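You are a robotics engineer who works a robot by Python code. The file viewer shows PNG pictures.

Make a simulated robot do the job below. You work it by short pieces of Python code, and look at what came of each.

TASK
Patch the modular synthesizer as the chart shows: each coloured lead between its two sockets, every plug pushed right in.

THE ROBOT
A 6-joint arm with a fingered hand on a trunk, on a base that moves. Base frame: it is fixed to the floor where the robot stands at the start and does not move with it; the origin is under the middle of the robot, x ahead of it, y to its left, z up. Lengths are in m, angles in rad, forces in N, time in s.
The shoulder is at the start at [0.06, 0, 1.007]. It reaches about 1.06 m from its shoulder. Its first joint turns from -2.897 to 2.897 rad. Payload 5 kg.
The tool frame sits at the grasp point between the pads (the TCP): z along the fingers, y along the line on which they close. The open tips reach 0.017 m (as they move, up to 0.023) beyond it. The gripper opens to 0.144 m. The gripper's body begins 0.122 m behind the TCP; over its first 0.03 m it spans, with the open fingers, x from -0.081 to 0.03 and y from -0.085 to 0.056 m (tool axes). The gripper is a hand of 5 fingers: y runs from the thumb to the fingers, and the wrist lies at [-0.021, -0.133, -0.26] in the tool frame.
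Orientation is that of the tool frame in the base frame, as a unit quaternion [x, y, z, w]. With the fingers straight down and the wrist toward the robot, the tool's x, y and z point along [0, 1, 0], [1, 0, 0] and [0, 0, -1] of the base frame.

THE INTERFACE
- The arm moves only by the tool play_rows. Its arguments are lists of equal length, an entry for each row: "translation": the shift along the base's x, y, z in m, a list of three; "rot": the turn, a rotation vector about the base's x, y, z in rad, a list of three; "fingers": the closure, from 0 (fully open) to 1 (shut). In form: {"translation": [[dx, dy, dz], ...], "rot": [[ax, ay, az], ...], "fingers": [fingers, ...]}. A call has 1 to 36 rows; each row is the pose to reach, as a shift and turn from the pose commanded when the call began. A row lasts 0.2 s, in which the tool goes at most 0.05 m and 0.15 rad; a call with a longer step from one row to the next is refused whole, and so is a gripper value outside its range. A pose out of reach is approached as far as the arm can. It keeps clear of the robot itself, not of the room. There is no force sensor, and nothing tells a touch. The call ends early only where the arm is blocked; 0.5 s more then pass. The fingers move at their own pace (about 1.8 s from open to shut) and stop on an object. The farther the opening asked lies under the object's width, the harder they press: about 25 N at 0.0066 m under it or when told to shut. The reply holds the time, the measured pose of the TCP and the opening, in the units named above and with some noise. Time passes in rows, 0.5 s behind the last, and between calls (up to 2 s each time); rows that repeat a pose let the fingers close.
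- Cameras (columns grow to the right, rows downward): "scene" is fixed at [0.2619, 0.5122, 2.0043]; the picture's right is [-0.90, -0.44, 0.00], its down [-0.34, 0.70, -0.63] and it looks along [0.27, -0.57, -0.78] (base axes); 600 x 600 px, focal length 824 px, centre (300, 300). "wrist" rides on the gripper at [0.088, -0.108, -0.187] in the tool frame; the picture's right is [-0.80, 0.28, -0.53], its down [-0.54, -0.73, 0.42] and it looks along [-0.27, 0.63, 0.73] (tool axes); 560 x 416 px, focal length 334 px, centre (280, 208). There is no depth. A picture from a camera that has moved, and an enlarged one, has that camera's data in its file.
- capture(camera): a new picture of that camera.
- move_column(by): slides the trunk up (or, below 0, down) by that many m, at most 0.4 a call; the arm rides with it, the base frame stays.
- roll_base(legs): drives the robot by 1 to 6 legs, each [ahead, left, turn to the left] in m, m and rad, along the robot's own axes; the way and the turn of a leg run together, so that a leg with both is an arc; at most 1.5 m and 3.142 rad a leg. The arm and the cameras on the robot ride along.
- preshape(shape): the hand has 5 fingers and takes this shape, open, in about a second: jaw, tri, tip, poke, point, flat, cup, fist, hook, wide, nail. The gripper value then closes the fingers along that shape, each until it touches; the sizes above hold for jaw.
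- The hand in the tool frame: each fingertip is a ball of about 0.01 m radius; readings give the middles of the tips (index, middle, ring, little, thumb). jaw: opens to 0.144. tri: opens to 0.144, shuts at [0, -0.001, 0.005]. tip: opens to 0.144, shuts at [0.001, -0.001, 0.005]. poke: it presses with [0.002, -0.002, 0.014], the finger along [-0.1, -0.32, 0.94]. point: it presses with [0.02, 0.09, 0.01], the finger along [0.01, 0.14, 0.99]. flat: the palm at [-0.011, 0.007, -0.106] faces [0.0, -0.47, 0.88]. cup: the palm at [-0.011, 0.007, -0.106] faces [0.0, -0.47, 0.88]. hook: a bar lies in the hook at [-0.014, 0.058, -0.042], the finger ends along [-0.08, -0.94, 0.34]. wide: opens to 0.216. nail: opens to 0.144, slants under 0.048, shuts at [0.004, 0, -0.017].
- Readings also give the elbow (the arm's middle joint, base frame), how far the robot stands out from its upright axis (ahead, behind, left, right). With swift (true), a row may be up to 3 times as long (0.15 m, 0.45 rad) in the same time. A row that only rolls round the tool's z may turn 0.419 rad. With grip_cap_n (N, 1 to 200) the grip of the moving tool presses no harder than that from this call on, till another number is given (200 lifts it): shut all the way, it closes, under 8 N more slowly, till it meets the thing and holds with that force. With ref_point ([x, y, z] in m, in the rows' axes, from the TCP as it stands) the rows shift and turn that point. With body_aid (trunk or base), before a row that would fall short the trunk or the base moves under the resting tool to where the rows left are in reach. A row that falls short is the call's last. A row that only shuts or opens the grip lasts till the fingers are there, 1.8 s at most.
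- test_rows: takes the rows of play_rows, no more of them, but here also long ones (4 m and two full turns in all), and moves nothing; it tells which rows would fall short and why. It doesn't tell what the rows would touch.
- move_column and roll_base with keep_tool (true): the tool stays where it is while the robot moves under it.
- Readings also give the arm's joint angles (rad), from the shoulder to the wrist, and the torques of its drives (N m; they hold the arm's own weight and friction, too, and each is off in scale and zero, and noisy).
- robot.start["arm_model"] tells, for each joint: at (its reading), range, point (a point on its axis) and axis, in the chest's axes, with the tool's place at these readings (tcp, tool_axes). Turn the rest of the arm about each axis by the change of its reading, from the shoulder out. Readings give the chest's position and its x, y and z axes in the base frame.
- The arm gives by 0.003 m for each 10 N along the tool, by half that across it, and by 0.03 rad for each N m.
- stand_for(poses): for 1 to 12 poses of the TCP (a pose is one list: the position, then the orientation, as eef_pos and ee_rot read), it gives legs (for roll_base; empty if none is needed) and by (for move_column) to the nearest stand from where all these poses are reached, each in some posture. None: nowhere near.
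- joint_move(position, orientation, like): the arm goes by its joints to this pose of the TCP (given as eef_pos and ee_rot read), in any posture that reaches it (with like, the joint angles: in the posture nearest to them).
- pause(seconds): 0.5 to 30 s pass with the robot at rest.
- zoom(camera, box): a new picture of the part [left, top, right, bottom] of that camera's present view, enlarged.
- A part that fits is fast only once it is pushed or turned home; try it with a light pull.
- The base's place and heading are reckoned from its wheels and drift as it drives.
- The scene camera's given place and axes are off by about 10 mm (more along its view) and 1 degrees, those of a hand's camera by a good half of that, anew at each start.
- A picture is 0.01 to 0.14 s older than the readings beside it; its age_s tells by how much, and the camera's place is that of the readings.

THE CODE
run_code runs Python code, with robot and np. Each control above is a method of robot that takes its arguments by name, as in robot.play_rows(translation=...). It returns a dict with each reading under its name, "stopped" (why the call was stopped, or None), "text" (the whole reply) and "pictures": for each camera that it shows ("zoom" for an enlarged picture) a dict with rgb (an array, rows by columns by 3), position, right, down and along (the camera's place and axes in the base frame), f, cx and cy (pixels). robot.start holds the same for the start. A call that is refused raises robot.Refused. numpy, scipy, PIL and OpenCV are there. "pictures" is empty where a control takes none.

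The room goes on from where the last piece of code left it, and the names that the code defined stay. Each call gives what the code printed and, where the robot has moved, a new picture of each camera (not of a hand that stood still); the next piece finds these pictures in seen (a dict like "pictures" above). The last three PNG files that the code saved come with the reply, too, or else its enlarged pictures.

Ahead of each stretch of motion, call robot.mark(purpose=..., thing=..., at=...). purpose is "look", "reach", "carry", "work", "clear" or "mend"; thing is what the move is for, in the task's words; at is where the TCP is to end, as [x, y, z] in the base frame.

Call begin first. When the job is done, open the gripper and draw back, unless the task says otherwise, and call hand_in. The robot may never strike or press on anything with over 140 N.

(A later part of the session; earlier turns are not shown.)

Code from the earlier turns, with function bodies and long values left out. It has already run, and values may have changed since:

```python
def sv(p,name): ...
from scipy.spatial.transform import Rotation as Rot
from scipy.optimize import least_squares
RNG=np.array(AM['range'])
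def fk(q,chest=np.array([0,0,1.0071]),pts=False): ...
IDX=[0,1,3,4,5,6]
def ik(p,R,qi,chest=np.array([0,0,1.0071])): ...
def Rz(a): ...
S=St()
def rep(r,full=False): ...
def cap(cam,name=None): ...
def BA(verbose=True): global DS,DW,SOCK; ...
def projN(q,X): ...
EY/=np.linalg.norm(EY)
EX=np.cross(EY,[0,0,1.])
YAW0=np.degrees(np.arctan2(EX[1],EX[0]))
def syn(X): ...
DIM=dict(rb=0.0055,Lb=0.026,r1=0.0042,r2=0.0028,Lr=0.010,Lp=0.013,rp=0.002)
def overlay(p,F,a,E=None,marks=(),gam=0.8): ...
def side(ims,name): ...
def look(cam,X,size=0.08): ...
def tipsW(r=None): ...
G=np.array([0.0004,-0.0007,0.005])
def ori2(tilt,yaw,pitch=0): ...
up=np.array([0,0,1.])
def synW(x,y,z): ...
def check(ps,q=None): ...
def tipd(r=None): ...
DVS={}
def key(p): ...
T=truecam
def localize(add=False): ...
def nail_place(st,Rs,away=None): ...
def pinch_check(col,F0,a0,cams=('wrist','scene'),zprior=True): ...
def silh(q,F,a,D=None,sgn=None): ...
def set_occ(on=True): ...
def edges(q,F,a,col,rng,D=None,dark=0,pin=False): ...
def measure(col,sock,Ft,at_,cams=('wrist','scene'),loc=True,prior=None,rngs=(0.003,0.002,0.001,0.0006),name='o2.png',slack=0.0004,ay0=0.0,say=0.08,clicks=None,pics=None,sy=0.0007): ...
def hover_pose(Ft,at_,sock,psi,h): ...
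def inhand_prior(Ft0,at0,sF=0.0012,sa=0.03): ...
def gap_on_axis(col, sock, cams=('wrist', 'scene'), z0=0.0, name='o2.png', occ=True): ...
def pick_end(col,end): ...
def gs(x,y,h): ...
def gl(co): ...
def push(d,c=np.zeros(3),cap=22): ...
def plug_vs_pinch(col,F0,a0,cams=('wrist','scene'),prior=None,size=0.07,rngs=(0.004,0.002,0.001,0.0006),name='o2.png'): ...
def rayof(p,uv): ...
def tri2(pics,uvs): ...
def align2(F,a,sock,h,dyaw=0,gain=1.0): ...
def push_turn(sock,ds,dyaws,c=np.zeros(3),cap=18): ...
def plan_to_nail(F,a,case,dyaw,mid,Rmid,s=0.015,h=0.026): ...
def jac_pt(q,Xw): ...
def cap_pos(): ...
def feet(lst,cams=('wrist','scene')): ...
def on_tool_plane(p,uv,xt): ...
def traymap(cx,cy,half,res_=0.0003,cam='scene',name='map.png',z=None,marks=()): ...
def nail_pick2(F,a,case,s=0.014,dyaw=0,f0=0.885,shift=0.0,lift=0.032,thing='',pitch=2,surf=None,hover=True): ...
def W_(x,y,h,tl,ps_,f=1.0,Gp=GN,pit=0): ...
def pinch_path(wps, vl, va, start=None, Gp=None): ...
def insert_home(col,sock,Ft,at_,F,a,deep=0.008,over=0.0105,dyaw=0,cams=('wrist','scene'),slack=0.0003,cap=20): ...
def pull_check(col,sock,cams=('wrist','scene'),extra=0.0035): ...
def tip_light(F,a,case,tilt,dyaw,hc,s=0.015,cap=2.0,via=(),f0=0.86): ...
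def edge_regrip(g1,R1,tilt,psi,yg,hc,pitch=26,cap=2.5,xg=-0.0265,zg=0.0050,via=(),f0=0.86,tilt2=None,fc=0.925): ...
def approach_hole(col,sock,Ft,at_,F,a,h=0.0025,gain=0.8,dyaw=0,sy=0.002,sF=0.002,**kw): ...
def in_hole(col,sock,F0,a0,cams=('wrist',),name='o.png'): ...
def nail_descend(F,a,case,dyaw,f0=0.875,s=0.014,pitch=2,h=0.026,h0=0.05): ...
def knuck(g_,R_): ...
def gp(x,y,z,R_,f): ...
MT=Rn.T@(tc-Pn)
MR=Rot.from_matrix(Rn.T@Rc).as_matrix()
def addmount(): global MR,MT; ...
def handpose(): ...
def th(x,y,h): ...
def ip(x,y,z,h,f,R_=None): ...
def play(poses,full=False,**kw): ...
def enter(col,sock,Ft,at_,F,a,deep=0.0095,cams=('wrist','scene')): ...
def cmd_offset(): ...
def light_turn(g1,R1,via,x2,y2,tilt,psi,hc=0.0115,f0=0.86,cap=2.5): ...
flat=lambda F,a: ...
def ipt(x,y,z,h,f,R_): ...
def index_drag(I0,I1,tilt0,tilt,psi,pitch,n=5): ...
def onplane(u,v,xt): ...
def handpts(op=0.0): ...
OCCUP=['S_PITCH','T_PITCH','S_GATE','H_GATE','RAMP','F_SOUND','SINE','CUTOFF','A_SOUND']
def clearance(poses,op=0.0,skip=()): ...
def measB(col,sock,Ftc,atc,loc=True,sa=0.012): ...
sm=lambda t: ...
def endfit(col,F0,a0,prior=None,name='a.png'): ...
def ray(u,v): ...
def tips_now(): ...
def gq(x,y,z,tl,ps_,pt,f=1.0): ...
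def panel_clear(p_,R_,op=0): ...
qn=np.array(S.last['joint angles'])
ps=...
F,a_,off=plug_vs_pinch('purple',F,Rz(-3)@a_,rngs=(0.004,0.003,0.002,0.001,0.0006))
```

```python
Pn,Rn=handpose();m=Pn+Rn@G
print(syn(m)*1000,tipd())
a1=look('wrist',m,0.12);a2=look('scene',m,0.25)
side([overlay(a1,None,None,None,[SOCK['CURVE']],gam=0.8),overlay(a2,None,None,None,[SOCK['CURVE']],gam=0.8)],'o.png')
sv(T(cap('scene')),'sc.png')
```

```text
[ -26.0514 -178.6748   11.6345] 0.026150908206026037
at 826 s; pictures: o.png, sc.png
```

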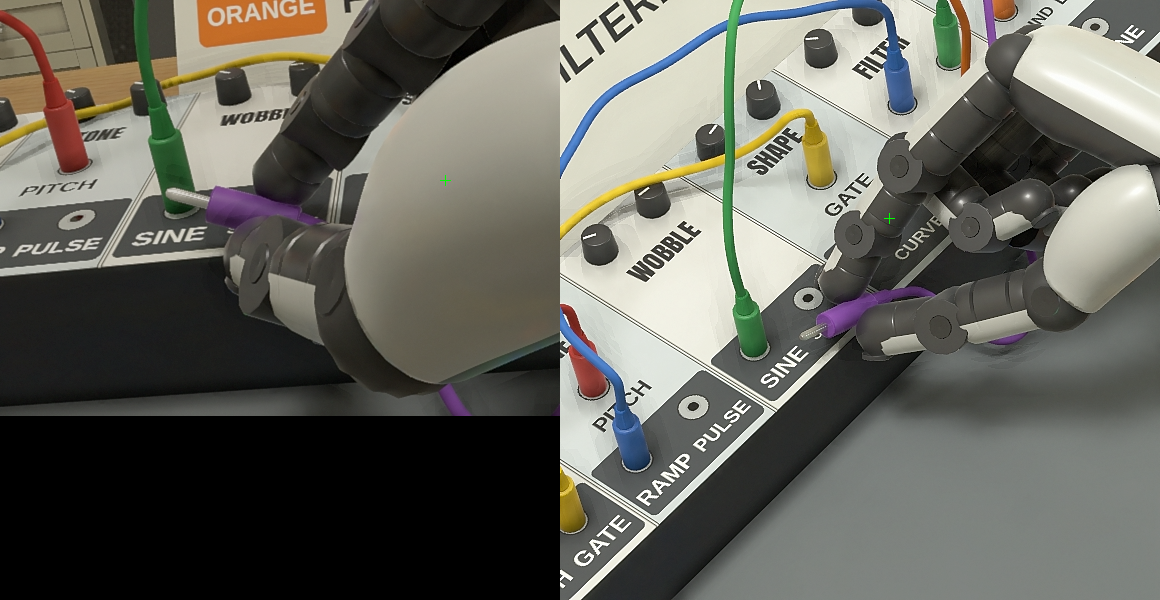

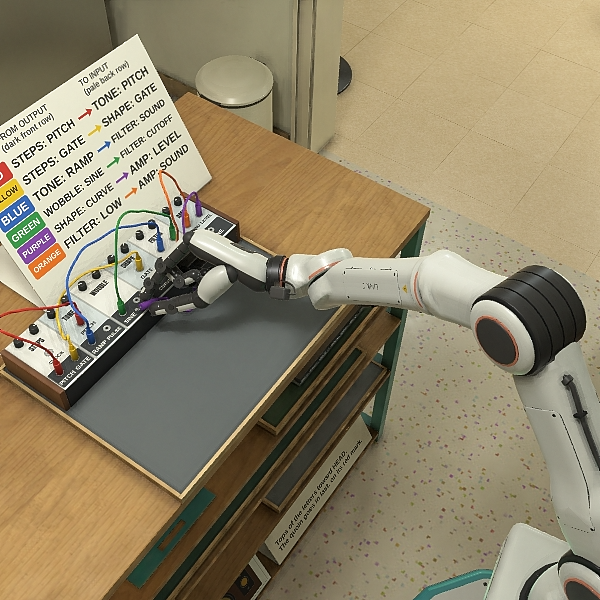

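```python
Pn,Rn=handpose()
Ft0,at0=Rn.T@(F-Pn),Rn.T@a_
print(Ft0,at0)
at0=at0/np.linalg.norm(at0)
qn=np.array(S.last['joint angles'])
for psi in (0,10,20,30,40,50,60,70):
    p_,R_=hover_pose(Ft0,at0,'CURVE',psi,0.002)
    p2=p_-up*0.011
    out=[]
    for qi in (qn,[0.3,0.6,0,1.7,0,0.8,0],[0.3,0.6,0,1.7,-1.5,0.8,1.5],[0.3,0.6,0,1.7,1.5,-0.8,-1.5],[0.3,0.6,0,1.7,2.5,0.8,-2.5]):
        q,e=ik(p_,R_,np.array(qi,float))
        if e<1e-3 and not any(np.allclose(q,o,atol=0.02) for o in out): out.append(q)
    print(psi,clearance([(p_,R_,1),(p2,R_,1)]),panel_clear(p2,R_),[o.round(2) for o in out])
```

```text
[ 0.0163 -0.0042  0.0175] [ 0.8798 -0.0589  0.4717]
0 {'H_GATE': 7} (23, 64) [array([-0.09,  0.84,  0.  ,  1.07,  2.1 , -1.19, -2.27]), array([-0.09,  0.84,  0.  ,  1.07, -1.69,  1.19,  0.23])]
10 {'H_GATE': 11, 'SINE': 16} (23, 64) [array([-0.06,  0.7 ,  0.  ,  1.3 ,  1.9 , -0.95, -2.25]), array([-0.06,  0.7 ,  0.  ,  1.3 , -1.74,  0.95,  0.39])]
20 {'H_GATE': 13, 'SINE': 7} (23, 64) [array([-0.02,  0.6 ,  0.  ,  1.48,  1.65, -0.72, -2.21]), array([-0.02,  0.6 ,  0.  ,  1.48, -1.86,  0.72,  0.56])]
30 {'H_GATE': 15, 'SINE': 4} (23, 64) [array([ 0.04,  0.52,  0.  ,  1.6 ,  1.31, -0.5 , -2.08]), array([ 0.04,  0.52,  0.  ,  1.6 , -2.08,  0.5 ,  0.81])]
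40 {'H_GATE': 18, 'SINE': 6} (23, 64) [array([ 0.12,  0.46,  0.  ,  1.69,  0.73, -0.32, -1.69]), array([ 0.12,  0.46,  0.  ,  1.69, -2.58,  0.32,  1.28])]
50 {'SINE': 13} (23, 64) [array([ 0.2 ,  0.44,  0.  ,  1.73, -0.22, -0.29, -0.88])]
60 {} (23, 64) [array([ 0.28,  0.44,  0.  ,  1.72, -0.86, -0.45, -0.28])]
70 {} (23, 64) [array([ 0.36,  0.47,  0.  ,  1.67, -1.14, -0.66,  0.  ])]
at 826 s; pictures: none, as the robot has not moved
```

```python
SC=T(cap('scene'))['position']
print('scene dir',(syn(SC)-syn(SOCK['CURVE'])))
def vis(p_,R_,X,C,op=0):
    P,r=handpts(op);W=p_+P@R_.T
    # palm
    extra=np.array([[x,y,z] for x in (-55,-30,-5,10) for y in (-40,-10,20) for z in (-125,-150,-175)])/1000
    W=np.r_[W,p_+extra@R_.T];r=np.r_[r,np.full(len(extra),0.022)]
    u=(C-X)/np.linalg.norm(C-X);t=np.clip((W-X)@u,0,np.linalg.norm(C-X))
    return round((np.linalg.norm(W-X-t[:,None]*u,axis=1)-r).min()*1000)
for psi in (10,20,30,40,45,50,55,60,65,70,80):
    p_,R_=hover_pose(Ft0,at0,'CURVE',psi,0.002)
    Cw=p_+R_@MT
    X=SOCK['CURVE']
    print(psi,'scene',[vis(p_,R_,X+up*h,SC) for h in (0,0.008,0.016,0.022)],'wrist',[vis(p_,R_,X+up*h,Cw) for h in (0,0.008,0.016,0.022)],'cam',(syn(Cw)*1000).round(),'cam rel',((syn(Cw)-syn(X))*1000).round())
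```

```text
scene dir [-0.6745  0.603   1.0529]
10 scene [-7, -6, -6, -6] wrist [24, 16, 9, 4] cam [-141.  -35.   43.] cam rel [-141.  192.   43.]
20 scene [-9, -9, -13, -15] wrist [24, 16, 9, 4] cam [-172.  -62.   43.] cam rel [-172.  164.   43.]
30 scene [-22, -18, -16, -16] wrist [24, 16, 9, 4] cam [-198.  -94.   43.] cam rel [-198.  132.   43.]
40 scene [-19, -18, -17, -18] wrist [24, 16, 9, 4] cam [-218. -131.   43.] cam rel [-218.   96.   43.]
45 scene [-15, -15, -14, -14] wrist [24, 16, 9, 4] cam [-225. -150.   43.] cam rel [-225.   76.   43.]
50 scene [-9, -11, -11, -10] wrist [24, 16, 9, 4] cam [-231. -170.   43.] cam rel [-231.   56.   43.]
55 scene [-16, -19, -20, -17] wrist [24, 16, 9, 4] cam [-235. -190.   43.] cam rel [-235.   36.   43.]
60 scene [-18, -17, -14, -13] wrist [24, 16, 9, 4] cam [-237. -211.   43.] cam rel [-237.   16.   43.]
65 scene [-9, -9, -9, -9] wrist [24, 16, 9, 4] cam [-238. -232.   43.] cam rel [-238.   -5.   43.]
70 scene [-5, -9, -10, -9] wrist [24, 16, 9, 4] cam [-236. -252.   43.] cam rel [-236.  -26.   43.]
80 scene [-10, -12, -9, -7] wrist [24, 16, 9, 4] cam [-228. -293.   43.] cam rel [-228.  -67.   43.]
at 826 s; pictures: none, as the robot has not moved
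```

```python
for psi in (-20,-10,0,85,90,95,100,105,110,120,130):
    p_,R_=hover_pose(Ft0,at0,'CURVE',psi,0.002);p2=p_-up*0.011
    Cw=p_+R_@MT;X=SOCK['CURVE']
    out=[]
    for qi in (qn,[0.3,0.6,0,1.7,0,0.8,0],[0.3,0.6,0,1.7,-1.5,0.8,1.5],[0.3,0.6,0,1.7,1.5,-0.8,-1.5],[0.3,0.6,0,1.7,-1.5,-0.8,0],[0.3,0.6,0,1.7,1.5,0.8,-2.5]):
        q,e=ik(p_,R_,np.array(qi,float))
        if e<1e-3 and not any(np.allclose(q,o,atol=0.02) for o in out): out.append(q)
    print(psi,'scene',[vis(p_,R_,X+up*h,SC) for h in (0,0.008,0.016,0.022)],clearance([(p_,R_,1),(p2,R_,1)]),'cam rel',((syn(Cw)-syn(X))*1000).round(),[o.round(2) for o in out])
print(RNG)
```

```text
-20 scene [0, -4, -7, -10] {'H_GATE': -3, 'SINE': 9} cam rel [-26. 236.  43.] []
-10 scene [-4, -7, -9, -10] {'H_GATE': 3, 'SINE': 18} cam rel [-67. 228.  43.] [array([-0.1 ,  1.04,  0.  ,  0.72,  2.29, -1.45, -2.28]), array([-0.1 ,  1.04,  0.  ,  0.73, -1.68,  1.45,  0.03])]
0 scene [-10, -11, -10, -8] {'H_GATE': 7} cam rel [-105.  213.   43.] [array([-0.09,  0.84,  0.  ,  1.07,  2.1 , -1.19, -2.27]), array([-0.09,  0.84,  0.  ,  1.07, -1.69,  1.19,  0.23])]
85 scene [-6, -8, -10, -7] {} cam rel [-222.  -86.   43.] [array([ 0.46,  0.57,  0.  ,  1.52, -1.33, -1.02,  0.24])]
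90 scene [-9, -5, -5, -4] {'LOW': 20} cam rel [-213. -105.   43.] [array([ 0.49,  0.62,  0.  ,  1.44, -1.37, -1.14,  0.3 ])]
95 scene [-11, -8, -5, -3] {'LOW': 16} cam rel [-203. -123.   43.] [array([ 0.51,  0.67,  0.  ,  1.35, -1.39, -1.26,  0.37])]
100 scene [-9, -10, -7, -4] {'LOW': 13} cam rel [-192. -141.   43.] [array([ 0.53,  0.73,  0.  ,  1.25, -1.4 , -1.39,  0.44])]
105 scene [-7, -10, -8, -5] {'LOW': 9} cam rel [-179. -157.   43.] [array([ 0.54,  0.8 ,  0.  ,  1.14, -1.4 , -1.52,  0.51])]
110 scene [-4, -8, -9, -6] {'LOW': 6} cam rel [-164. -172.   43.] [array([ 0.55,  0.88,  0.  ,  1.  , -1.38, -1.66,  0.59])]
120 scene [-1, -5, -9, -7] {'LOW': -1} cam rel [-132. -198.   43.] [array([ 0.56,  1.11,  0.  ,  0.6 , -1.28, -1.97,  0.85])]
130 scene [1, -3, -8, -7] {'LOW': -8} cam rel [ -96. -218.   43.] []
[[-2.8623  2.8623]
 [-1.4661  2.0595]
 [ 0.      0.    ]
 [ 0.0349  2.5656]
 [-2.8623  2.8623]
 [-2.8623  2.8623]
 [-3.002   3.002 ]]
at 826 s; pictures: none, as the robot has not moved
```

```python
g0=syn(S.p+S.R@G);print(g0*1000)
R0_=S.R.copy()
Rm=ori2(-42,YAW0-10,18)
gM=synW(-0.055,-0.185,0.055)
ps=pinch_path([(synW(g0[0]-0.002,g0[1],g0[2]+0.014),R0_,1.0),(gM,Rm,1.0)],vl=0.009,va=0.06)
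check(ps);print(clearance(ps),[panel_clear(p,R) for p,R,f in ps[::3]])
robot.mark(purpose='carry',thing='purple plug to SHAPE: CURVE',at=ps[-1][0].tolist())
play(ps,True,grip_cap_n=5.5)
print(tipd())
Ft,at_,F,a_=measure('purple',None,Ft0,at0,prior=inhand_prior(Ft0,at0,sF=0.003,sa=0.1),say=0.2,sy=0.002,rngs=(0.004,0.003,0.002,0.001,0.0006))
```

```text
[ -25.8 -177.5    6.8]
rows 9 ikerr 0.0 max step [0.   0.03 0.   0.01 0.09 0.05 0.09] min|q6| 0.82 end [ 0.48  0.48  0.    1.62  1.37  0.82 -1.4 ]
{'LOW': 17} [(5, 44), (30, 65), (60, 85)]
t 828.8 p [ 0.8015 -0.139   0.9996] err [ 0.9 -0.5 -1. ] rerr [ 0.11  0.18 -0.11] open 0.0017 stopped None
 q [0.475, 0.473, 0.0, 1.628, 1.37, 0.812, -1.389] tq [1.09, -27.04, 1.39, -18.24, 1.25, 1.97, 0.09] chest [0.0021, -0.0008, 1.0084] 
 tips [[0.0019, 0.0095, 0.0068], [-0.0116, -0.0041, -0.0789], [-0.0361, -0.0083, -0.0889], [-0.0509, -0.0084, -0.097], [0.0002, -0.016, 0.0047]]
0.025642737763351246
sockets seen ['CLOCK', 'PULSE']
dv mrad/mm [ 1.5 -1.7  0.5 -0.6 -0.9 -0.1] rms 0.1
purple F [ 0.8032 -0.1144  0.9966] a [0.119  0.9529 0.2789] n [33, 37] mad 0.34 sd mm [0.47 0.09 0.45] deg [1.3 0.8] {} [[-0.4  0.1 -0.3]]
tool F [ 0.0166 -0.0063  0.017 ] a [ 0.9157 -0.0952  0.3903] in-hand angle 23.1 pinch from front 20.0 offset [-2.2 -3.7  4.1]
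at 829 s; pictures: scene, wrist, o2.png
```

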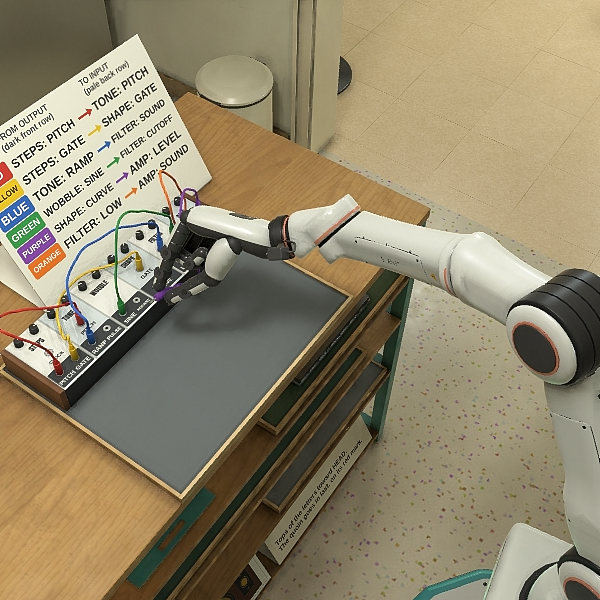

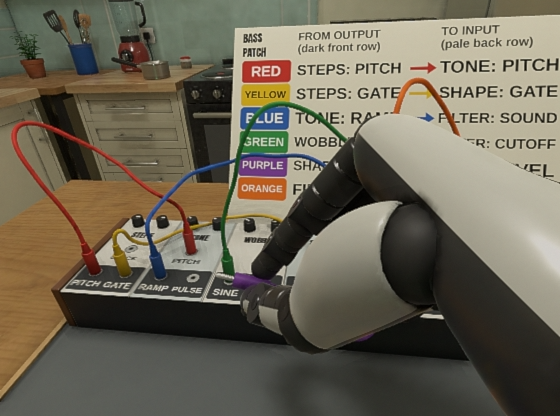

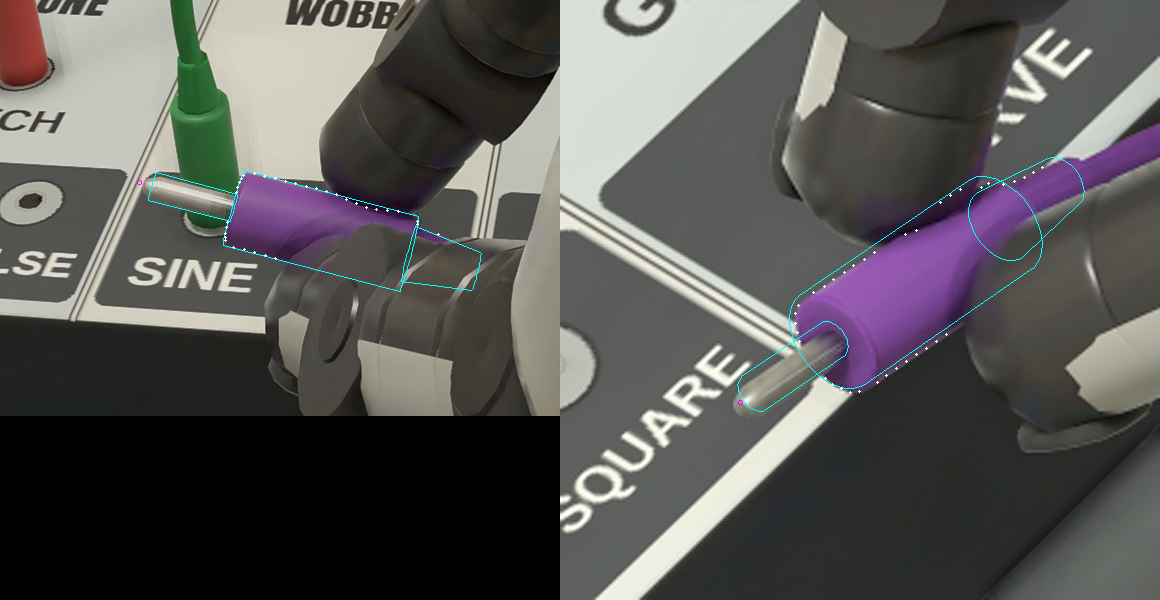

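```python
Ft1,at1=Ft.copy(),at_.copy()
qn=np.array(S.last['joint angles'])
for dz in (0,-0.1,-0.2,-0.3):
    print('trunk',dz)
    q=np.array([0,0.6,0,1.5,-1.5,0.7,0.5])
    for psi in (20,30,40,50,60,70,80):
        p_,R_=hover_pose(Ft1,at1,'CURVE',psi,0.002);p2=p_-up*0.011
        q,e=ik(p_,R_,q,np.array([0,0,1.0071+dz]))
        print('  ',psi,round(e,4),q.round(2),clearance([(p_,R_,1),(p2,R_,1)]) if dz==0 else '',panel_clear(p2,R_) if dz==0 else '',((syn(p_+R_@MT)-syn(SOCK['CURVE']))*1000).round() if dz==0 else '')
print({k:v for k,v in S.last.items() if k not in('pictures','text')})
```

```text
trunk 0
   20 0.0 [-0.04  0.62  0.    1.51 -2.06  0.82  0.68] {'H_GATE': 13, 'SINE': 2} (20, 63) [-169.  167.   21.]
   30 0.0 [ 0.02  0.53  0.    1.65 -2.32  0.63  0.95] {'H_GATE': 15, 'SINE': -1} (20, 63) [-196.  135.   21.]
   40 0.0 [ 0.1   0.48  0.    1.74 -2.76  0.5   1.36] {'H_GATE': 18, 'SINE': 2} (21, 63) [-216.   99.   21.]
   50 0.0345 [ 0.12  0.45  0.    1.73 -2.86  0.37  1.46] {'SINE': 11} (21, 63) [-230.   60.   21.]
   60 0.0769 [ 0.11  0.44  0.    1.69 -2.86  0.24  1.46] {} (21, 63) [-237.   19.   21.]
   70 0.1193 [ 0.11  0.44  0.    1.66 -2.86  0.13  1.45] {} (20, 63) [-237.  -23.   21.]
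   80 0.1615 [ 0.11  0.43  0.    1.62 -2.86  0.02  1.43] {} (20, 63) [-229.  -63.   21.]
trunk -0.1
   20 0.0 [-0.04  0.51  0.    1.42 -1.81  0.78  0.38]   
   30 0.0 [ 0.02  0.42  0.    1.56 -1.95  0.53  0.59]   
   40 0.0 [ 0.1   0.35  0.    1.65 -2.33  0.31  1.01]   
   50 0.0191 [ 0.14  0.33  0.    1.66 -2.86  0.17  1.53]   
   60 0.0631 [ 0.14  0.33  0.    1.63 -2.86  0.06  1.54]   
   70 0.0 [ 0.36  0.35  0.    1.65 -1.2  -0.66  0.09]   
   80 0.0 [ 0.44  0.42  0.    1.56 -1.29 -0.92  0.25]   
trunk -0.2
   20 0.0 [-0.04  0.47  0.    1.24 -1.54  0.81  0.02]   
   30 0.0 [ 0.02  0.36  0.    1.39 -1.49  0.53  0.08]   
   40 0.0 [ 0.1   0.29  0.    1.49 -1.37  0.25  0.06]   
   50 0.0 [ 0.18  0.25  0.    1.54 -2.23 -0.07  1.01]   
   60 0.0 [ 0.28  0.25  0.    1.54 -1.64 -0.36  0.5 ]   
   70 0.0 [ 0.36  0.29  0.    1.49 -1.56 -0.65  0.51]   
   80 0.0 [ 0.44  0.36  0.    1.39 -1.5  -0.94  0.57]   
trunk -0.3
   20 0.0 [-0.04  0.5   0.    0.95 -1.31  0.92 -0.37]   
   30 0.0 [ 0.02  0.37  0.    1.13 -1.11  0.65 -0.42]   
   40 0.0 [ 0.1   0.29  0.    1.24 -0.72  0.42 -0.71]   
   50 0.0 [ 0.18  0.25  0.    1.29  0.09  0.33 -1.5 ]   
   60 0.0 [ 0.28  0.25  0.    1.29  0.7   0.48 -2.23]   
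   70 0.0 [ 0.36  0.29  0.    1.24  0.88  0.74 -2.58]   
   80 0.0 [ 0.44  0.37  0.    1.13  0.9   1.03 -2.78]   
{'stopped': None, 'clock': 828.8, 'eef_pos': [0.8015, -0.139, 0.9996], 'ee_rot': [0.716, 0.584, 0.372, -0.09], 'opening': 0.0017, 'shape': 'tip', 'fingertips': [[0.0019, 0.0095, 0.0068], [-0.0116, -0.0041, -0.0789], [-0.0361, -0.0083, -0.0889], [-0.0509, -0.0084, -0.097], [0.0002, -0.016, 0.0047]], 'joint angles': [0.475, 0.473, 0.0, 1.628, 1.37, 0.812, -1.389], 'joint torques': [1.09, -27.04, 1.39, -18.24, 1.25, 1.97, 0.09], 'elbow': [0.2347, -0.0919, 1.3066], "joints allow a turn about the tool's z of": [0.349, -1.571], 'trunk travel left (down, up)': [-0.416, 0.174], 'robot x, y, heading': [-0.0013, -0.0006, 0.003], 'stands out': [0.833, 0.319, 0.319, 0.326], 'chest position': [0.0021, -0.0008, 1.0084], 'chest axes': [[1.0, 0.0, -0.0013], [0.0, 1.0, 0.0003], [0.0013, -0.0003, 1.0]]}
at 829 s; pictures: none, as the robot has not moved
```

```python
def jsim(q0_,q1_,n=12,pr=True):
    ps=[]
    for s in np.linspace(0,1,n+1):
        q=q0_*(1-s)+q1_*s;Tm=fk(q,np.array([0,0,1.0071]));p_,R_=Tm[:3,3],Tm[:3,:3];ps.append((p_,R_,1.0))
        tip=p_+R_@(Ft1+at1*DIM['Lp']);aw=R_@at1
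        if pr: print(round(s,2),'pinch',(syn(p_+R_@G)*1000).round(),'a',np.array([aw@EX,aw@EY,aw[2]]).round(2),'cam',(syn(p_+R_@MT)*1000).round(),'dLEVEL',round(np.linalg.norm(p_-SOCK['LEVEL'])*1000),panel_clear(p_,R_))
    return ps
for psi in (55,60,65,70):
    pH,RH=hover_pose(Ft1,at1,'CURVE',psi,0.002)
    qH,e=ik(pH,RH,np.array([0.28,0.44,0,1.72,-0.86,-0.45,-0.28]));print(psi,qH.round(2),e,clearance([(pH,RH,1),(pH-up*0.011,RH,1)]))
    for tl in (55,45,38):
        p_,R_,_=gq(0,-0.2263,0.025,tl,psi,0);q,e=ik(p_,R_,qH);print('    tilt',tl,q.round(2),round(e,4),clearance([(p_,R_,1),(p_-up*0.006,R_,1)],op=8))
pH,RH=hover_pose(Ft1,at1,'CURVE',62,0.002)
pJ=pH+up*0.03-EX*0.06
qJ,e=ik(pJ,RH,np.array([0.28,0.44,0,1.72,-0.86,-0.45,-0.28]));print(qJ.round(2))
q_now,e=ik(S.p,S.R,qn)
ps=jsim(q_now,qJ)
```

```text
55 [ 0.23  0.44  0.    1.79 -0.3  -0.51 -0.77] 4.073181515477863e-09 {'SINE': 16}
    tilt 55 [ 0.25  0.46  0.    1.63 -1.36 -0.25  0.2 ] 0.0 {'H_GATE': 18, 'SINE': 13}
    tilt 45 [ 0.28  0.51  0.    1.48 -2.12 -0.4   1.13] 0.0 {'H_GATE': 18, 'SINE': 17}
    tilt 38 [ 0.3   0.56  0.    1.35 -2.27 -0.58  1.44] 0.0 {'H_GATE': 18}
60 [ 0.28  0.45  0.    1.79 -0.54 -0.57 -0.55] 2.457346662845011e-12 {}
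    tilt 55 [ 0.29  0.47  0.    1.62 -1.44 -0.37  0.28] 0.0 {'H_GATE': 20, 'SINE': 17}
    tilt 45 [ 0.31  0.52  0.    1.46 -2.   -0.51  1.01] 0.0 {'H_GATE': 20}
    tilt 38 [ 0.32  0.57  0.    1.32 -2.16 -0.68  1.33] 0.0 {}
65 [ 0.32  0.46  0.    1.77 -0.73 -0.65 -0.38] 2.7716110317799798e-12 {}
    tilt 55 [ 0.32  0.48  0.    1.6  -1.49 -0.49  0.33] 0.0 {}
    tilt 45 [ 0.34  0.54  0.    1.43 -1.93 -0.63  0.94] 0.0 {'LOW': 20}
    tilt 38 [ 0.35  0.6   0.    1.29 -2.08 -0.78  1.25] 0.0 {'LOW': 20}
70 [ 0.36  0.48  0.    1.74 -0.88 -0.74 -0.24] 7.890930370432198e-12 {}
    tilt 55 [ 0.36  0.5   0.    1.56 -1.52 -0.62  0.37] 0.0 {'LOW': 19}
    tilt 45 [ 0.36  0.56  0.    1.39 -1.88 -0.74  0.9 ] 0.0 {'LOW': 18}
    tilt 38 [ 0.37  0.62  0.    1.24 -2.02 -0.89  1.2 ] 0.0 {'LOW': 18}
[ 0.31  0.26  0.    1.97 -0.65 -0.61 -0.45]
0.0 pinch [ -55. -185.   55.] a [-0.02  0.96  0.28] cam [-227. -219.  213.] dLEVEL 225 (70, 91)
0.08 pinch [ -75. -201.   10.] a [-0.02  0.99  0.11] cam [-232. -206.  186.] dLEVEL 214 (37, 48)
0.17 pinch [ -93. -225.  -24.] a [-0.02  1.   -0.07] cam [-238. -199.  160.] dLEVEL 206 (33, 15)
0.25 pinch [-106. -254.  -46.] a [-0.04  0.97 -0.25] cam [-246. -196.  136.] dLEVEL 199 (41, -7)
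0.33 pinch [-115. -284.  -56.] a [-0.06  0.9  -0.42] cam [-254. -197.  114.] dLEVEL 190 (47, -17)
0.42 pinch [-117. -312.  -54.] a [-0.09  0.81 -0.58] cam [-262. -202.   95.] dLEVEL 180 (51, -16)
0.5 pinch [-112. -333.  -44.] a [-0.1   0.7  -0.71] cam [-269. -207.   81.] dLEVEL 166 (50, -5)
0.58 pinch [-103. -344.  -26.] a [-0.11  0.57 -0.81] cam [-274. -213.   70.] dLEVEL 151 (47, 12)
0.67 pinch [ -91. -344.   -4.] a [-0.1   0.44 -0.89] cam [-279. -218.   62.] dLEVEL 138 (41, 34)
0.75 pinch [ -77. -331.   19.] a [-0.09  0.31 -0.95] cam [-283. -222.   57.] dLEVEL 133 (44, 57)
0.83 pinch [ -66. -305.   40.] a [-0.06  0.19 -0.98] cam [-287. -222.   54.] dLEVEL 143 (54, 78)
0.92 pinch [ -60. -267.   56.] a [-0.03  0.09 -1.  ] cam [-291. -220.   52.] dLEVEL 168 (65, 94)
1.0 pinch [ -62. -221.   66.] a [-0. -0. -1.] cam [-297. -216.   51.] dLEVEL 207 (75, 104)
at 829 s; pictures: none, as the robot has not moved
```

```python
CH=np.array([0,0,1.0071])
def qfor(g,w,qi):
    def f(x):
        q=np.array([x[0],x[1],0,x[2],*w]);Tm=fk(q,CH);return Tm[:3,3]+Tm[:3,:3]@G-g
    s=least_squares(f,[qi[0],qi[1],qi[3]]);return np.array([s.x[0],s.x[1],0,s.x[2],*w])
def jac(q):
    T0_=fk(q,CH);J=[]
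    for i in IDX:
        d=q.copy();d[i]+=1e-5;T1=fk(d,CH)
        J.append(np.r_[(T1[:3,3]-T0_[:3,3]),0.3*Rot.from_matrix(T1[:3,:3]@T0_[:3,:3].T).as_rotvec()]/1e-5)
    return np.array(J).T
def desc(q):
    Tm=fk(q,CH);R_=Tm[:3,:3];p_=Tm[:3,3];aw=R_@at1;zf=R_[:,2];J=jac(q)
    return 'q %s z %s a %s det %.4f smin %.3f cam %s vis %s'%(q.round(2),np.array([zf@EX,zf@EY,zf[2]]).round(2),np.array([aw@EX,aw@EY,aw[2]]).round(2),np.linalg.det(J),np.linalg.svd(J)[1][-1],(syn(p_+R_@MT)*1000).round(),[vis(p_,R_,p_+R_@(Ft1+at1*h),SC) for h in (0.014,0,-0.01)])
w0=q_now[4:];w1=qJ[4:]
q=q_now.copy()
for s in np.linspace(0,1,11):
    q=qfor(synW(-0.07,-0.2,0.07),w0*(1-s)+w1*s,q);print(round(s,1),desc(q))
```

```text
0.0 q [ 0.5   0.42  0.    1.67  1.37  0.82 -1.4 ] z [ 0.36  0.61 -0.71] a [-0.    0.96  0.27] det 0.0012 smin 0.079 cam [-244. -229.  226.] vis [24, 12, 4]
0.1 q [ 0.45  0.38  0.    1.64  1.17  0.67 -1.3 ] z [ 0.33  0.43 -0.84] a [-0.03  1.    0.04] det 0.0010 smin 0.066 cam [-240. -196.  233.] vis [24, 12, 4]
0.2 q [ 0.38  0.34  0.    1.63  0.97  0.53 -1.21] z [ 0.32  0.24 -0.92] a [-0.06  0.98 -0.19] det 0.0008 smin 0.054 cam [-241. -164.  228.] vis [24, 12, 3]
0.3 q [ 0.32  0.3   0.    1.65  0.76  0.39 -1.11] z [ 0.33  0.04 -0.94] a [-0.09  0.91 -0.41] det 0.0006 smin 0.041 cam [-246. -135.  213.] vis [24, 11, 3]
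0.4 q [ 0.25  0.27  0.    1.69  0.56  0.25 -1.02] z [ 0.37 -0.14 -0.92] a [-0.1   0.8  -0.59] det 0.0004 smin 0.027 cam [-254. -115.  190.] vis [23, 10, 2]
0.5 q [ 0.2   0.25  0.    1.75  0.36  0.1  -0.92] z [ 0.43 -0.3  -0.85] a [-0.11  0.66 -0.74] det 0.0002 smin 0.012 cam [-265. -105.  163.] vis [20, 8, 0]
0.6 q [ 0.18  0.23  0.    1.82  0.16 -0.04 -0.83] z [ 0.51 -0.4  -0.76] a [-0.11  0.51 -0.85] det -0.0001 smin 0.005 cam [-277. -107.  134.] vis [0, -8, -10]
0.7 q [ 0.17  0.22  0.    1.89 -0.04 -0.18 -0.74] z [ 0.59 -0.46 -0.66] a [-0.09  0.36 -0.93] det -0.0003 smin 0.020 cam [-288. -119.  106.] vis [-14, -16, -12]
0.8 q [ 0.19  0.22  0.    1.95 -0.25 -0.33 -0.64] z [ 0.68 -0.48 -0.56] a [-0.07  0.22 -0.97] det -0.0004 smin 0.035 cam [-298. -140.   83.] vis [-16, -18, -20]
0.9 q [ 0.23  0.22  0.    1.98 -0.45 -0.47 -0.55] z [ 0.77 -0.44 -0.46] a [-0.03  0.1  -0.99] det -0.0006 smin 0.048 cam [-304. -168.   66.] vis [-14, -11, -10]
1.0 q [ 0.29  0.23  0.    1.99 -0.65 -0.61 -0.45] z [ 0.84 -0.38 -0.39] a [ 0. -0. -1.] det -0.0008 smin 0.061 cam [-305. -201.   54.] vis [-7, -10, -14]
at 829 s; pictures: none, as the robot has not moved
```

```python
qA=qfor(synW(-0.070,-0.200,0.075),w0*0.59+w1*0.41,q_now)
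qB=qfor(synW(-0.066,-0.210,0.072),w0*0.25+w1*0.75,qA)
print(desc(qA));print(desc(qB))
_=jsim(qA,qB,6)
gS=S.p+S.R@G;gA=synW(-0.070,-0.200,0.075)
n=11;w=np.ones(n);w[0]=w[-1]=0.35;w[1]=w[-2]=0.75;ss=np.cumsum(w)/w.sum()
ps=[];q=q_now.copy()
for s in ss:
    q=qfor(gS*(1-s)+gA*s,w0*(1-s)+qA[4:]*s,q);Tm=fk(q,CH);ps.append((Tm[:3,3],Tm[:3,:3],1.0))
print([round(Rot.from_matrix(b[1]@a[1].T).magnitude(),2) for a,b in zip([(S.p,S.R)]+ps[:-1],ps)])
check(ps);print(clearance(ps),min(panel_clear(p,R) for p,R,f in ps))
robot.mark(purpose='carry',thing='purple plug to SHAPE: CURVE',at=ps[-1][0].tolist())
play(ps,True,grip_cap_n=5.5)
print(tipd())
Ft,at_,F,a_=measure('purple',None,Ft1,at1,prior=inhand_prior(Ft1,at1,sF=0.003,sa=0.1),say=0.2,sy=0.004,rngs=(0.004,0.003,0.002,0.001,0.0006))
```

```text
q [ 0.25  0.26  0.    1.7   0.54  0.23 -1.01] z [ 0.38 -0.16 -0.91] a [-0.1   0.78 -0.61] det 0.0004 smin 0.026 cam [-256. -113.  192.] vis [23, 10, 2]
q [ 0.19  0.23  0.    1.91 -0.15 -0.25 -0.69] z [ 0.63 -0.48 -0.6 ] a [-0.07  0.29 -0.96] det -0.0004 smin 0.028 cam [-288. -135.   95.] vis [-19, -13, -20]
0.0 pinch [ -70. -200.   75.] a [-0.1   0.78 -0.61] cam [-256. -113.  192.] dLEVEL 229 (98, 111)
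0.17 pinch [ -71. -214.   69.] a [-0.1   0.71 -0.7 ] cam [-260. -118.  171.] dLEVEL 217 (91, 105)
0.33 pinch [ -72. -224.   66.] a [-0.1   0.63 -0.77] cam [-265. -122.  153.] dLEVEL 209 (87, 102)
0.5 pinch [ -71. -229.   66.] a [-0.09  0.54 -0.83] cam [-271. -126.  136.] dLEVEL 205 (85, 102)
0.67 pinch [ -69. -229.   67.] a [-0.09  0.46 -0.89] cam [-276. -130.  121.] dLEVEL 205 (85, 104)
0.83 pinch [ -67. -222.   70.] a [-0.08  0.37 -0.93] cam [-282. -133.  108.] dLEVEL 210 (85, 107)
1.0 pinch [ -66. -210.   72.] a [-0.07  0.29 -0.96] cam [-288. -135.   95.] dLEVEL 220 (86, 109)
[0.04, 0.08, 0.11, 0.11, 0.11, 0.1, 0.1, 0.1, 0.1, 0.07, 0.03]
rows 11 ikerr 0.0 max step [0.03 0.03 0.   0.02 0.09 0.06 0.04] min|q6| 0.23 end [ 0.25  0.26  0.    1.7   0.54  0.23 -1.01]
{} (74, 92)
t 831.5 p [ 0.7835 -0.1474  1.0226] err [-0.5 -0.3  0.6] rerr [-0.14 -0.09 -0.23] open 0.0013 stopped None
 q [0.243, 0.257, 0.0, 1.703, 0.504, 0.223, -0.965] tq [1.38, -23.61, 1.25, -19.61, 0.26, -2.21, 0.23] chest [0.002, -0.0005, 1.0084] 
 tips [[0.0019, 0.0095, 0.0068], [-0.0119, -0.0051, -0.0762], [-0.0357, -0.0083, -0.0876], [-0.0509, -0.0098, -0.0962], [0.0002, -0.016, 0.0047]]
0.025642737763351246
sockets seen ['PULSE', 'SQUARE', 'LINE']
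dv mrad/mm [ 2.4 -0.8  0.  -0.3 -0.4  1.1] rms 0.14
purple F [ 0.7839 -0.1348  1.0008] a [ 0.0489  0.7595 -0.6487] n [26, 41] mad 0.33 sd mm [0.71 0.44 0.57] deg [1.2 1.3] {} [[-0.3  0.2 -0.3]]
tool F [ 0.0164 -0.0068  0.0171] a [ 0.8938 -0.0824  0.4408] in-hand angle 26.3 pinch from front 20.1 offset [-2.  -4.4  3.2]
at 831 s; pictures: scene, wrist, o2.png
```

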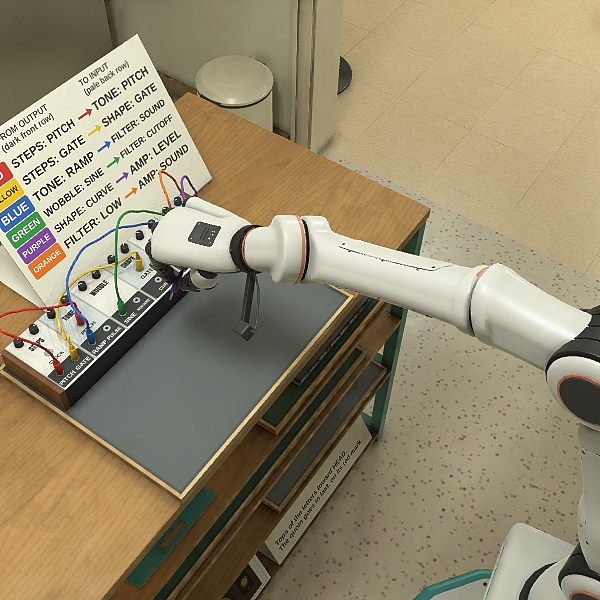

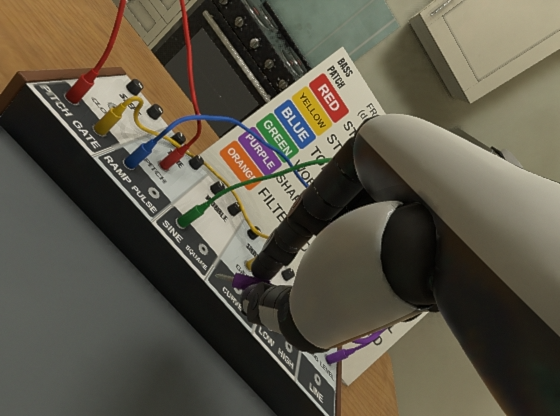

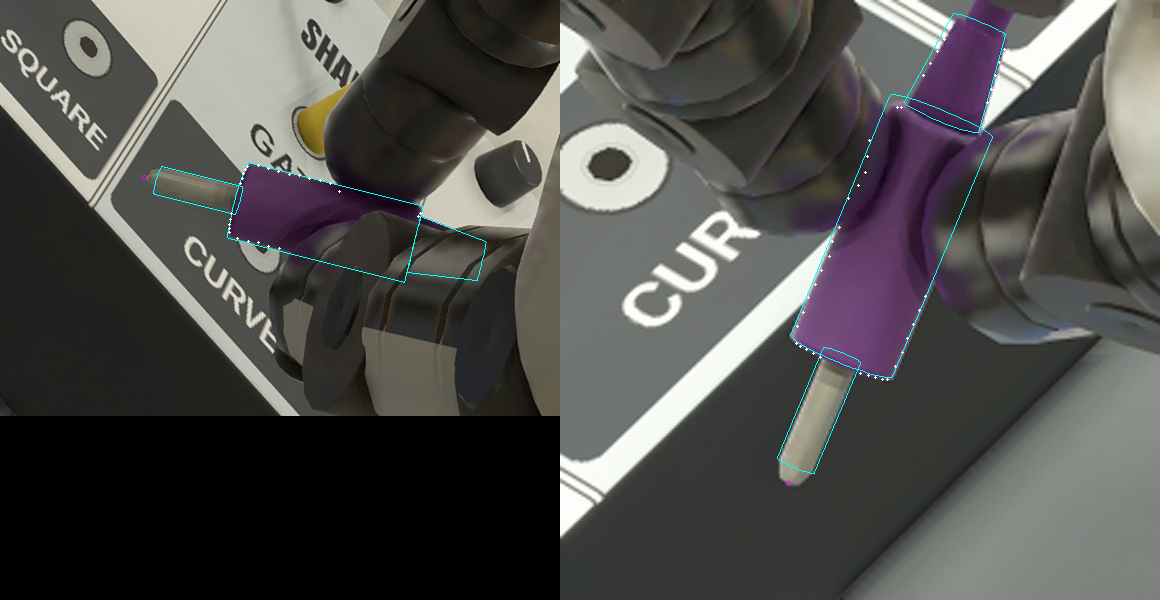

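```python
Ft2,at2=Ft.copy(),at_.copy()
for Fx,ax_ in ((Ft1,at1),(Ft2,at2)):
    for h in (0.014,0,-0.02):
        v=MR.T@(Fx+ax_*h-MT);print(h,(v[:2]/v[2]*334).round(2),round(v[2]*1000,1),end=' | ')
    print()
picsA=S.pics;poseA=handpose()
```

```text
0.014 [-52.99  68.47] 230.9 | 0 [-33.4   73.69] 231.1 | -0.02 [-5.51 81.12] 231.5 | 
0.014 [-53.01  69.51] 231.5 | 0 [-33.47  74.46] 231.0 | -0.02 [-5.41 81.56] 230.4 |
at 831 s; pictures: none, as the robot has not moved
```

```python
TB=fk(qB,CH);pB,RB=TB[:3,3],Rot.from_matrix(TB[:3,:3]).as_matrix()
robot.mark(purpose='carry',thing='purple plug to SHAPE: CURVE',at=pB.tolist())
try:
    r=robot.joint_move(position=pB.tolist(),orientation=Rot.from_matrix(RB).as_quat().tolist(),like=[float(x) for x in qB])
    S.p,S.R=pB.copy(),RB.copy();rep(r,True);print(r['text'][:600]);print(tipd())
except robot.Refused as ex:
    print('refused',ex)
```

```text
t 833.2 p [ 0.7866 -0.1547  1.0178] err [1.1 0.6 0.2] rerr [-0.05 -0.11 -0.02] open 0.0013 stopped None
 q [0.188, 0.222, 0.0, 1.909, -0.131, -0.257, -0.705] tq [1.39, -22.25, 1.52, -18.88, 0.11, -3.06, 0.33] chest [0.0019, -0.0004, 1.0084] 
 tips [[0.0021, 0.01, 0.0071], [-0.0119, -0.0051, -0.0762], [-0.0357, -0.0083, -0.0876], [-0.0509, -0.0098, -0.0962], [0.0002, -0.016, 0.0047]]
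clock: 833.2
eef_pos: [0.7866, -0.1547, 1.0178]
ee_rot: [0.469, 0.762, -0.109, 0.433]
opening: 0.0013
shape: tip
fingertips: [[0.0021, 0.01, 0.0071], [-0.0119, -0.0051, -0.0762], [-0.0357, -0.0083, -0.0876], [-0.0509, -0.0098, -0.0962], [0.0002, -0.016, 0.0047]]
joint angles: [0.188, 0.222, 0.0, 1.909, -0.131, -0.257, -0.705]
joint torques: [1.39, -22.25, 1.52, -18.88, 0.11, -3.06, 0.33]
elbow: [0.1735, -0.0229, 1.3454]
trunk travel left (down, up): [-0.416, 0.174]
robot x, y, heading: [-0.0013, -0.0006, 0.003]
stands out: [0.815, 0.319, 0.319, 0.319]
chest position: [0.0019, -0.0004, 1.0084]

0.026179572189017914
at 833 s; pictures: scene, wrist
```

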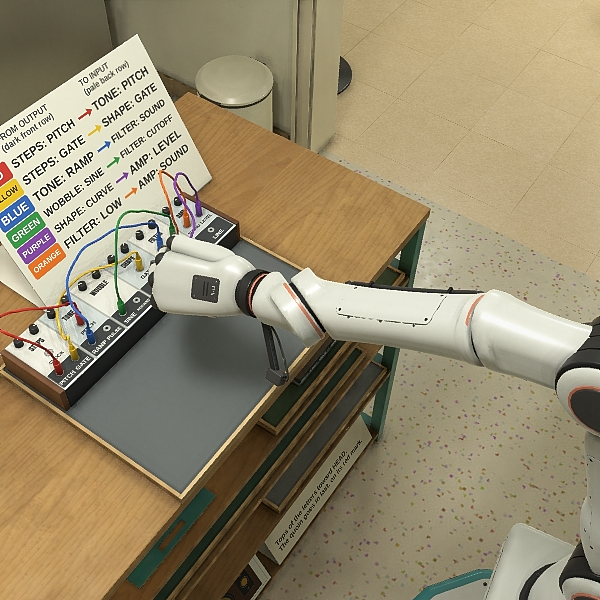

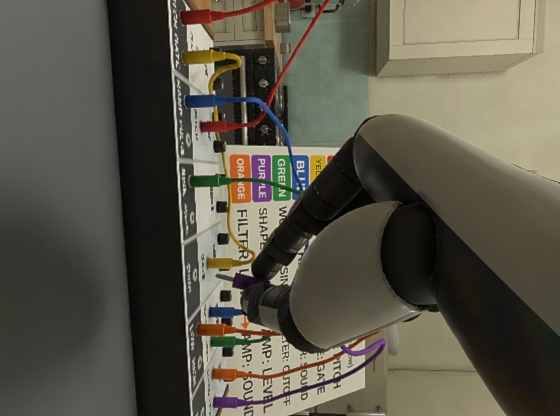

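```python
SEAT={'S_PITCH':'red','T_PITCH':'red','S_GATE':'yellow','H_GATE':'yellow','RAMP':'blue','F_SOUND':'blue','SINE':'green','CUTOFF':'green','LOW':'orange','A_SOUND':'orange','LEVEL':'purple'}
def localize2(show=False):
    p0_=cap('wrist');DVS.pop(key(p0_),None);base=T(p0_);set_occ()
    items=[]
    for k,col in SEAT.items():
        X=SOCK[k]+up*0.013
        if (X-base['position'])@base['along']<0.05: continue
        uv=projN(base,X)
        if not(25<uv[0]<535 and 12<uv[1]<404): continue
        items.append((k,col,look('wrist',X,0.055)))
    d=np.zeros(6)
    for rng in (0.002,0.001,0.0006):
        DVS[key(p0_)]=d
        Es=[edges(T(p),SOCK[k]-up*0.0005,-up,col,rng) for k,col,p in items]
        Ps=[silh(T(p),SOCK[k]-up*0.0005,-up,DIM)[0] for k,col,p in items]
        def f(x,split=False):
            DVS[key(p0_)]=x;r=[]
            for (k,col,p),e,P in zip(items,Es,Ps):
                if len(e)<8: r.append(np.zeros(0));continue
                uv=projN(T(p),P);r.append(np.array([(uv[i]-c)@n/sc/0.00015 for i,c,n,sc in e])*0.35)
            return r if split else np.concatenate([x[:3]/0.002,x[3:]/0.0008]+r)
        s=least_squares(f,d,loss='soft_l1',f_scale=0.5,x_scale=0.001);d=s.x
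    rs=f(d,True);DVS[key(p0_)]=d;set_occ(False)
    sd=np.sqrt(np.diag(np.linalg.inv(s.jac.T@s.jac)))
    print('dv',(d*1000).round(1),'sd',(sd*1000).round(1),{k:(len(r_),round(float(np.median(np.abs(r_)))/0.35*0.15,2)) for (k,c,p),r_ in zip(items,rs) if len(r_)})
    if show: side([overlay(p,SOCK[k]-up*0.0005,-up,e,gam=0.8).resize((280,208)) for (k,col,p),e in list(zip(items,Es))[:6]],'loc.png')
    return d
dA=localize();m1=None
Pn,Rn=handpose();print('pinch by sockets',(syn(Pn+Rn@G)*1000).round(2))
d2=localize2(True)
Pn,Rn=handpose();print('pinch by plugs',(syn(Pn+Rn@G)*1000).round(2),'commanded',(syn(S.p+S.R@G)*1000).round(2))
Ftc=(Ft1+Ft2)/2;atc=(at1+at2)/np.linalg.norm(at1+at2)
Ft,at_,F,a_=measB('purple',None,Ftc,atc,loc=False)
```

```text
sockets seen ['PULSE', 'SQUARE', 'HIGH', 'CURVE']
dv mrad/mm [ 0.6  1.1  2.   1.1 -0.7 -0.3] rms 0.16
pinch by sockets [ -65.5  -208.66   71.98]
dv [-0.3 -0.2  2.   1.3 -1.  -0.2] sd [0.6 1.6 0.5 0.5 0.2 0.1] {'S_PITCH': (55, 0.18), 'T_PITCH': (56, 0.08), 'S_GATE': (55, 0.1), 'H_GATE': (56, 0.2), 'RAMP': (56, 0.14), 'F_SOUND': (54, 0.06), 'SINE': (44, 0.12), 'CUTOFF': (56, 0.15), 'LOW': (56, 0.1), 'A_SOUND': (56, 0.09), 'LEVEL': (56, 0.14)}
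pinch by plugs [ -65.42 -208.59   71.94] commanded [ -66. -210.   72.]
purple F [ 0.7912 -0.1592  0.9922] a [-0.0119  0.2746 -0.9615] n [27] mad 0.23 sd mm [1.18 0.6  0.29] deg [0.7 0.4] {} 
tool F [ 0.0152 -0.0048  0.021 ] a [ 0.9055 -0.0903  0.4147] in-hand angle 24.6 pinch from front 20.4 offset [-3.7 -2.2  7.5]
at 833 s; pictures: loc.png, o2.png
```

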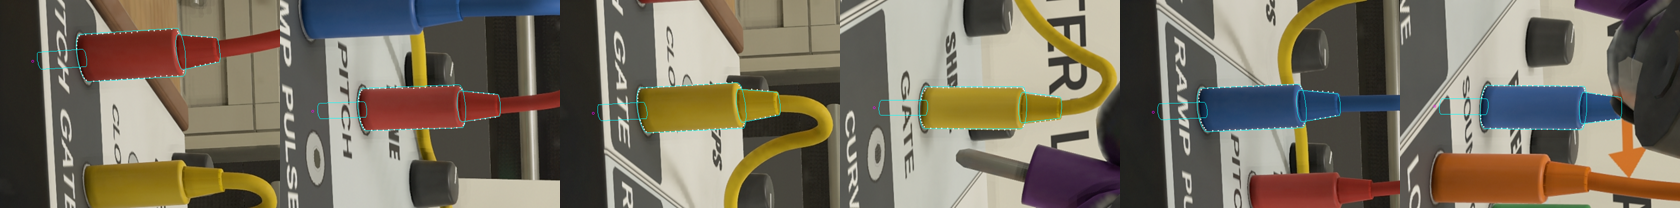

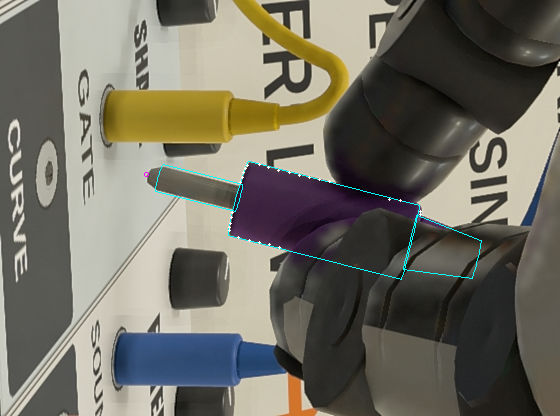

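```python
DEP=231.05e-3
def measC(sock,Ftc,atc,loc=True,sa=0.015,name='o2.png'):
    if loc: localize2()
    ray=(Ftc-MT)/np.linalg.norm(Ftc-MT)
    def pr(Fl,al): return np.r_[((MR.T@(Fl-MT))[2]-DEP)/0.00008,(Fl-Ftc)/0.003,(al-atc)@ray/0.004,(al-atc)/0.05]
    return measure('purple',sock,Ftc,atc,cams=('wrist',),loc=False,prior=pr,say=1,sy=0.05,name=name)
Ft3,at3,F,a_=measC(None,Ftc,atc,loc=False)
pH,RH=hover_pose(Ft3,at3,'CURVE',62,0.004)
gH=pH+RH@G
ps=pinch_path([(gH+up*0.016-EX*0.016+EY*0.004,RH,1.0),(gH,RH,1.0)],vl=0.009,va=0.07)
check(ps);print(clearance(ps),min(panel_clear(p,R) for p,R,f in ps),[(syn(p+R@(Ft3+at3*0.014))*1000).round().tolist() for p,R,f in ps])
robot.mark(purpose='carry',thing='purple plug to SHAPE: CURVE',at=pH.tolist())
play(ps,True,grip_cap_n=5.5);print(tipd())
Ft4,at4,F,a_=measC('CURVE',Ft3,at3)
```

```text
purple F [ 0.7873 -0.1574  0.9931] a [-0.0139  0.2682 -0.9633] n [28] mad 0.09 sd mm [0.08 0.11 0.07] deg [0.2 0.5] {} 
tool F [ 0.0164 -0.0068  0.0172] a [ 0.9032 -0.0957  0.4184] in-hand angle 24.9 pinch from front 20.1 offset [-2.2 -4.2  3.8]
rows 11 ikerr 0.0 max step [0.02 0.03 0.   0.02 0.12 0.05 0.08] min|q6| 0.26 end [ 0.3   0.45  0.    1.76 -0.71 -0.57 -0.39]
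{} (34, 77) [[-65.0, -208.0, 37.0], [-58.0, -209.0, 36.0], [-49.0, -212.0, 34.0], [-41.0, -214.0, 31.0], [-33.0, -216.0, 28.0], [-26.0, -219.0, 25.0], [-18.0, -221.0, 21.0], [-12.0, -223.0, 17.0], [-6.0, -225.0, 11.0], [-2.0, -226.0, 6.0], [0.0, -226.0, 4.0]]
t 835.7 p [ 0.8465 -0.1751  0.9814] err [ 0.1  0.  -1.3] rerr [-0.18 -0.03 -0.1 ] open 0.0005 stopped None
 q [0.295, 0.442, 0.0, 1.768, -0.7, -0.569, -0.405] tq [1.15, -27.24, 1.42, -17.57, 0.77, -2.27, 0.33] chest [0.0022, -0.0005, 1.0084] 
 tips [[0.0025, 0.0093, 0.0052], [-0.0121, -0.004, -0.0775], [-0.0348, -0.0089, -0.0873], [-0.0522, -0.01, -0.0955], [0.0002, -0.0159, 0.005]]
0.025305532991818213
dv [ 1.8 -0.2  2.4  1.4 -0.8  0.1] sd [0.9 1.6 0.5 0.4 0.3 0.1] {'S_PITCH': (56, 0.17), 'T_PITCH': (56, 0.09), 'S_GATE': (56, 0.08), 'H_GATE': (27, 0.09), 'RAMP': (56, 0.16), 'F_SOUND': (38, 0.09), 'SINE': (42, 0.06), 'CUTOFF': (56, 0.11), 'LOW': (54, 0.09)}
purple F [ 0.8508 -0.1822  0.9589] a [ 0.0028  0.0155 -0.9999] n [27] mad 0.08 sd mm [0.08 0.11 0.07] deg [0.3 0.5] {} 
tool F [ 0.0163 -0.0067  0.0171] a [ 0.9072 -0.0813  0.4127] in-hand angle 24.5 pinch from front 19.9 offset [-2.2 -4.4  3.9]
tip-socket mm (syn) [-0.19  2.14  2.85] tilt deg [0.  0.9]
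at 836 s; pictures: scene, wrist, o2.png
```

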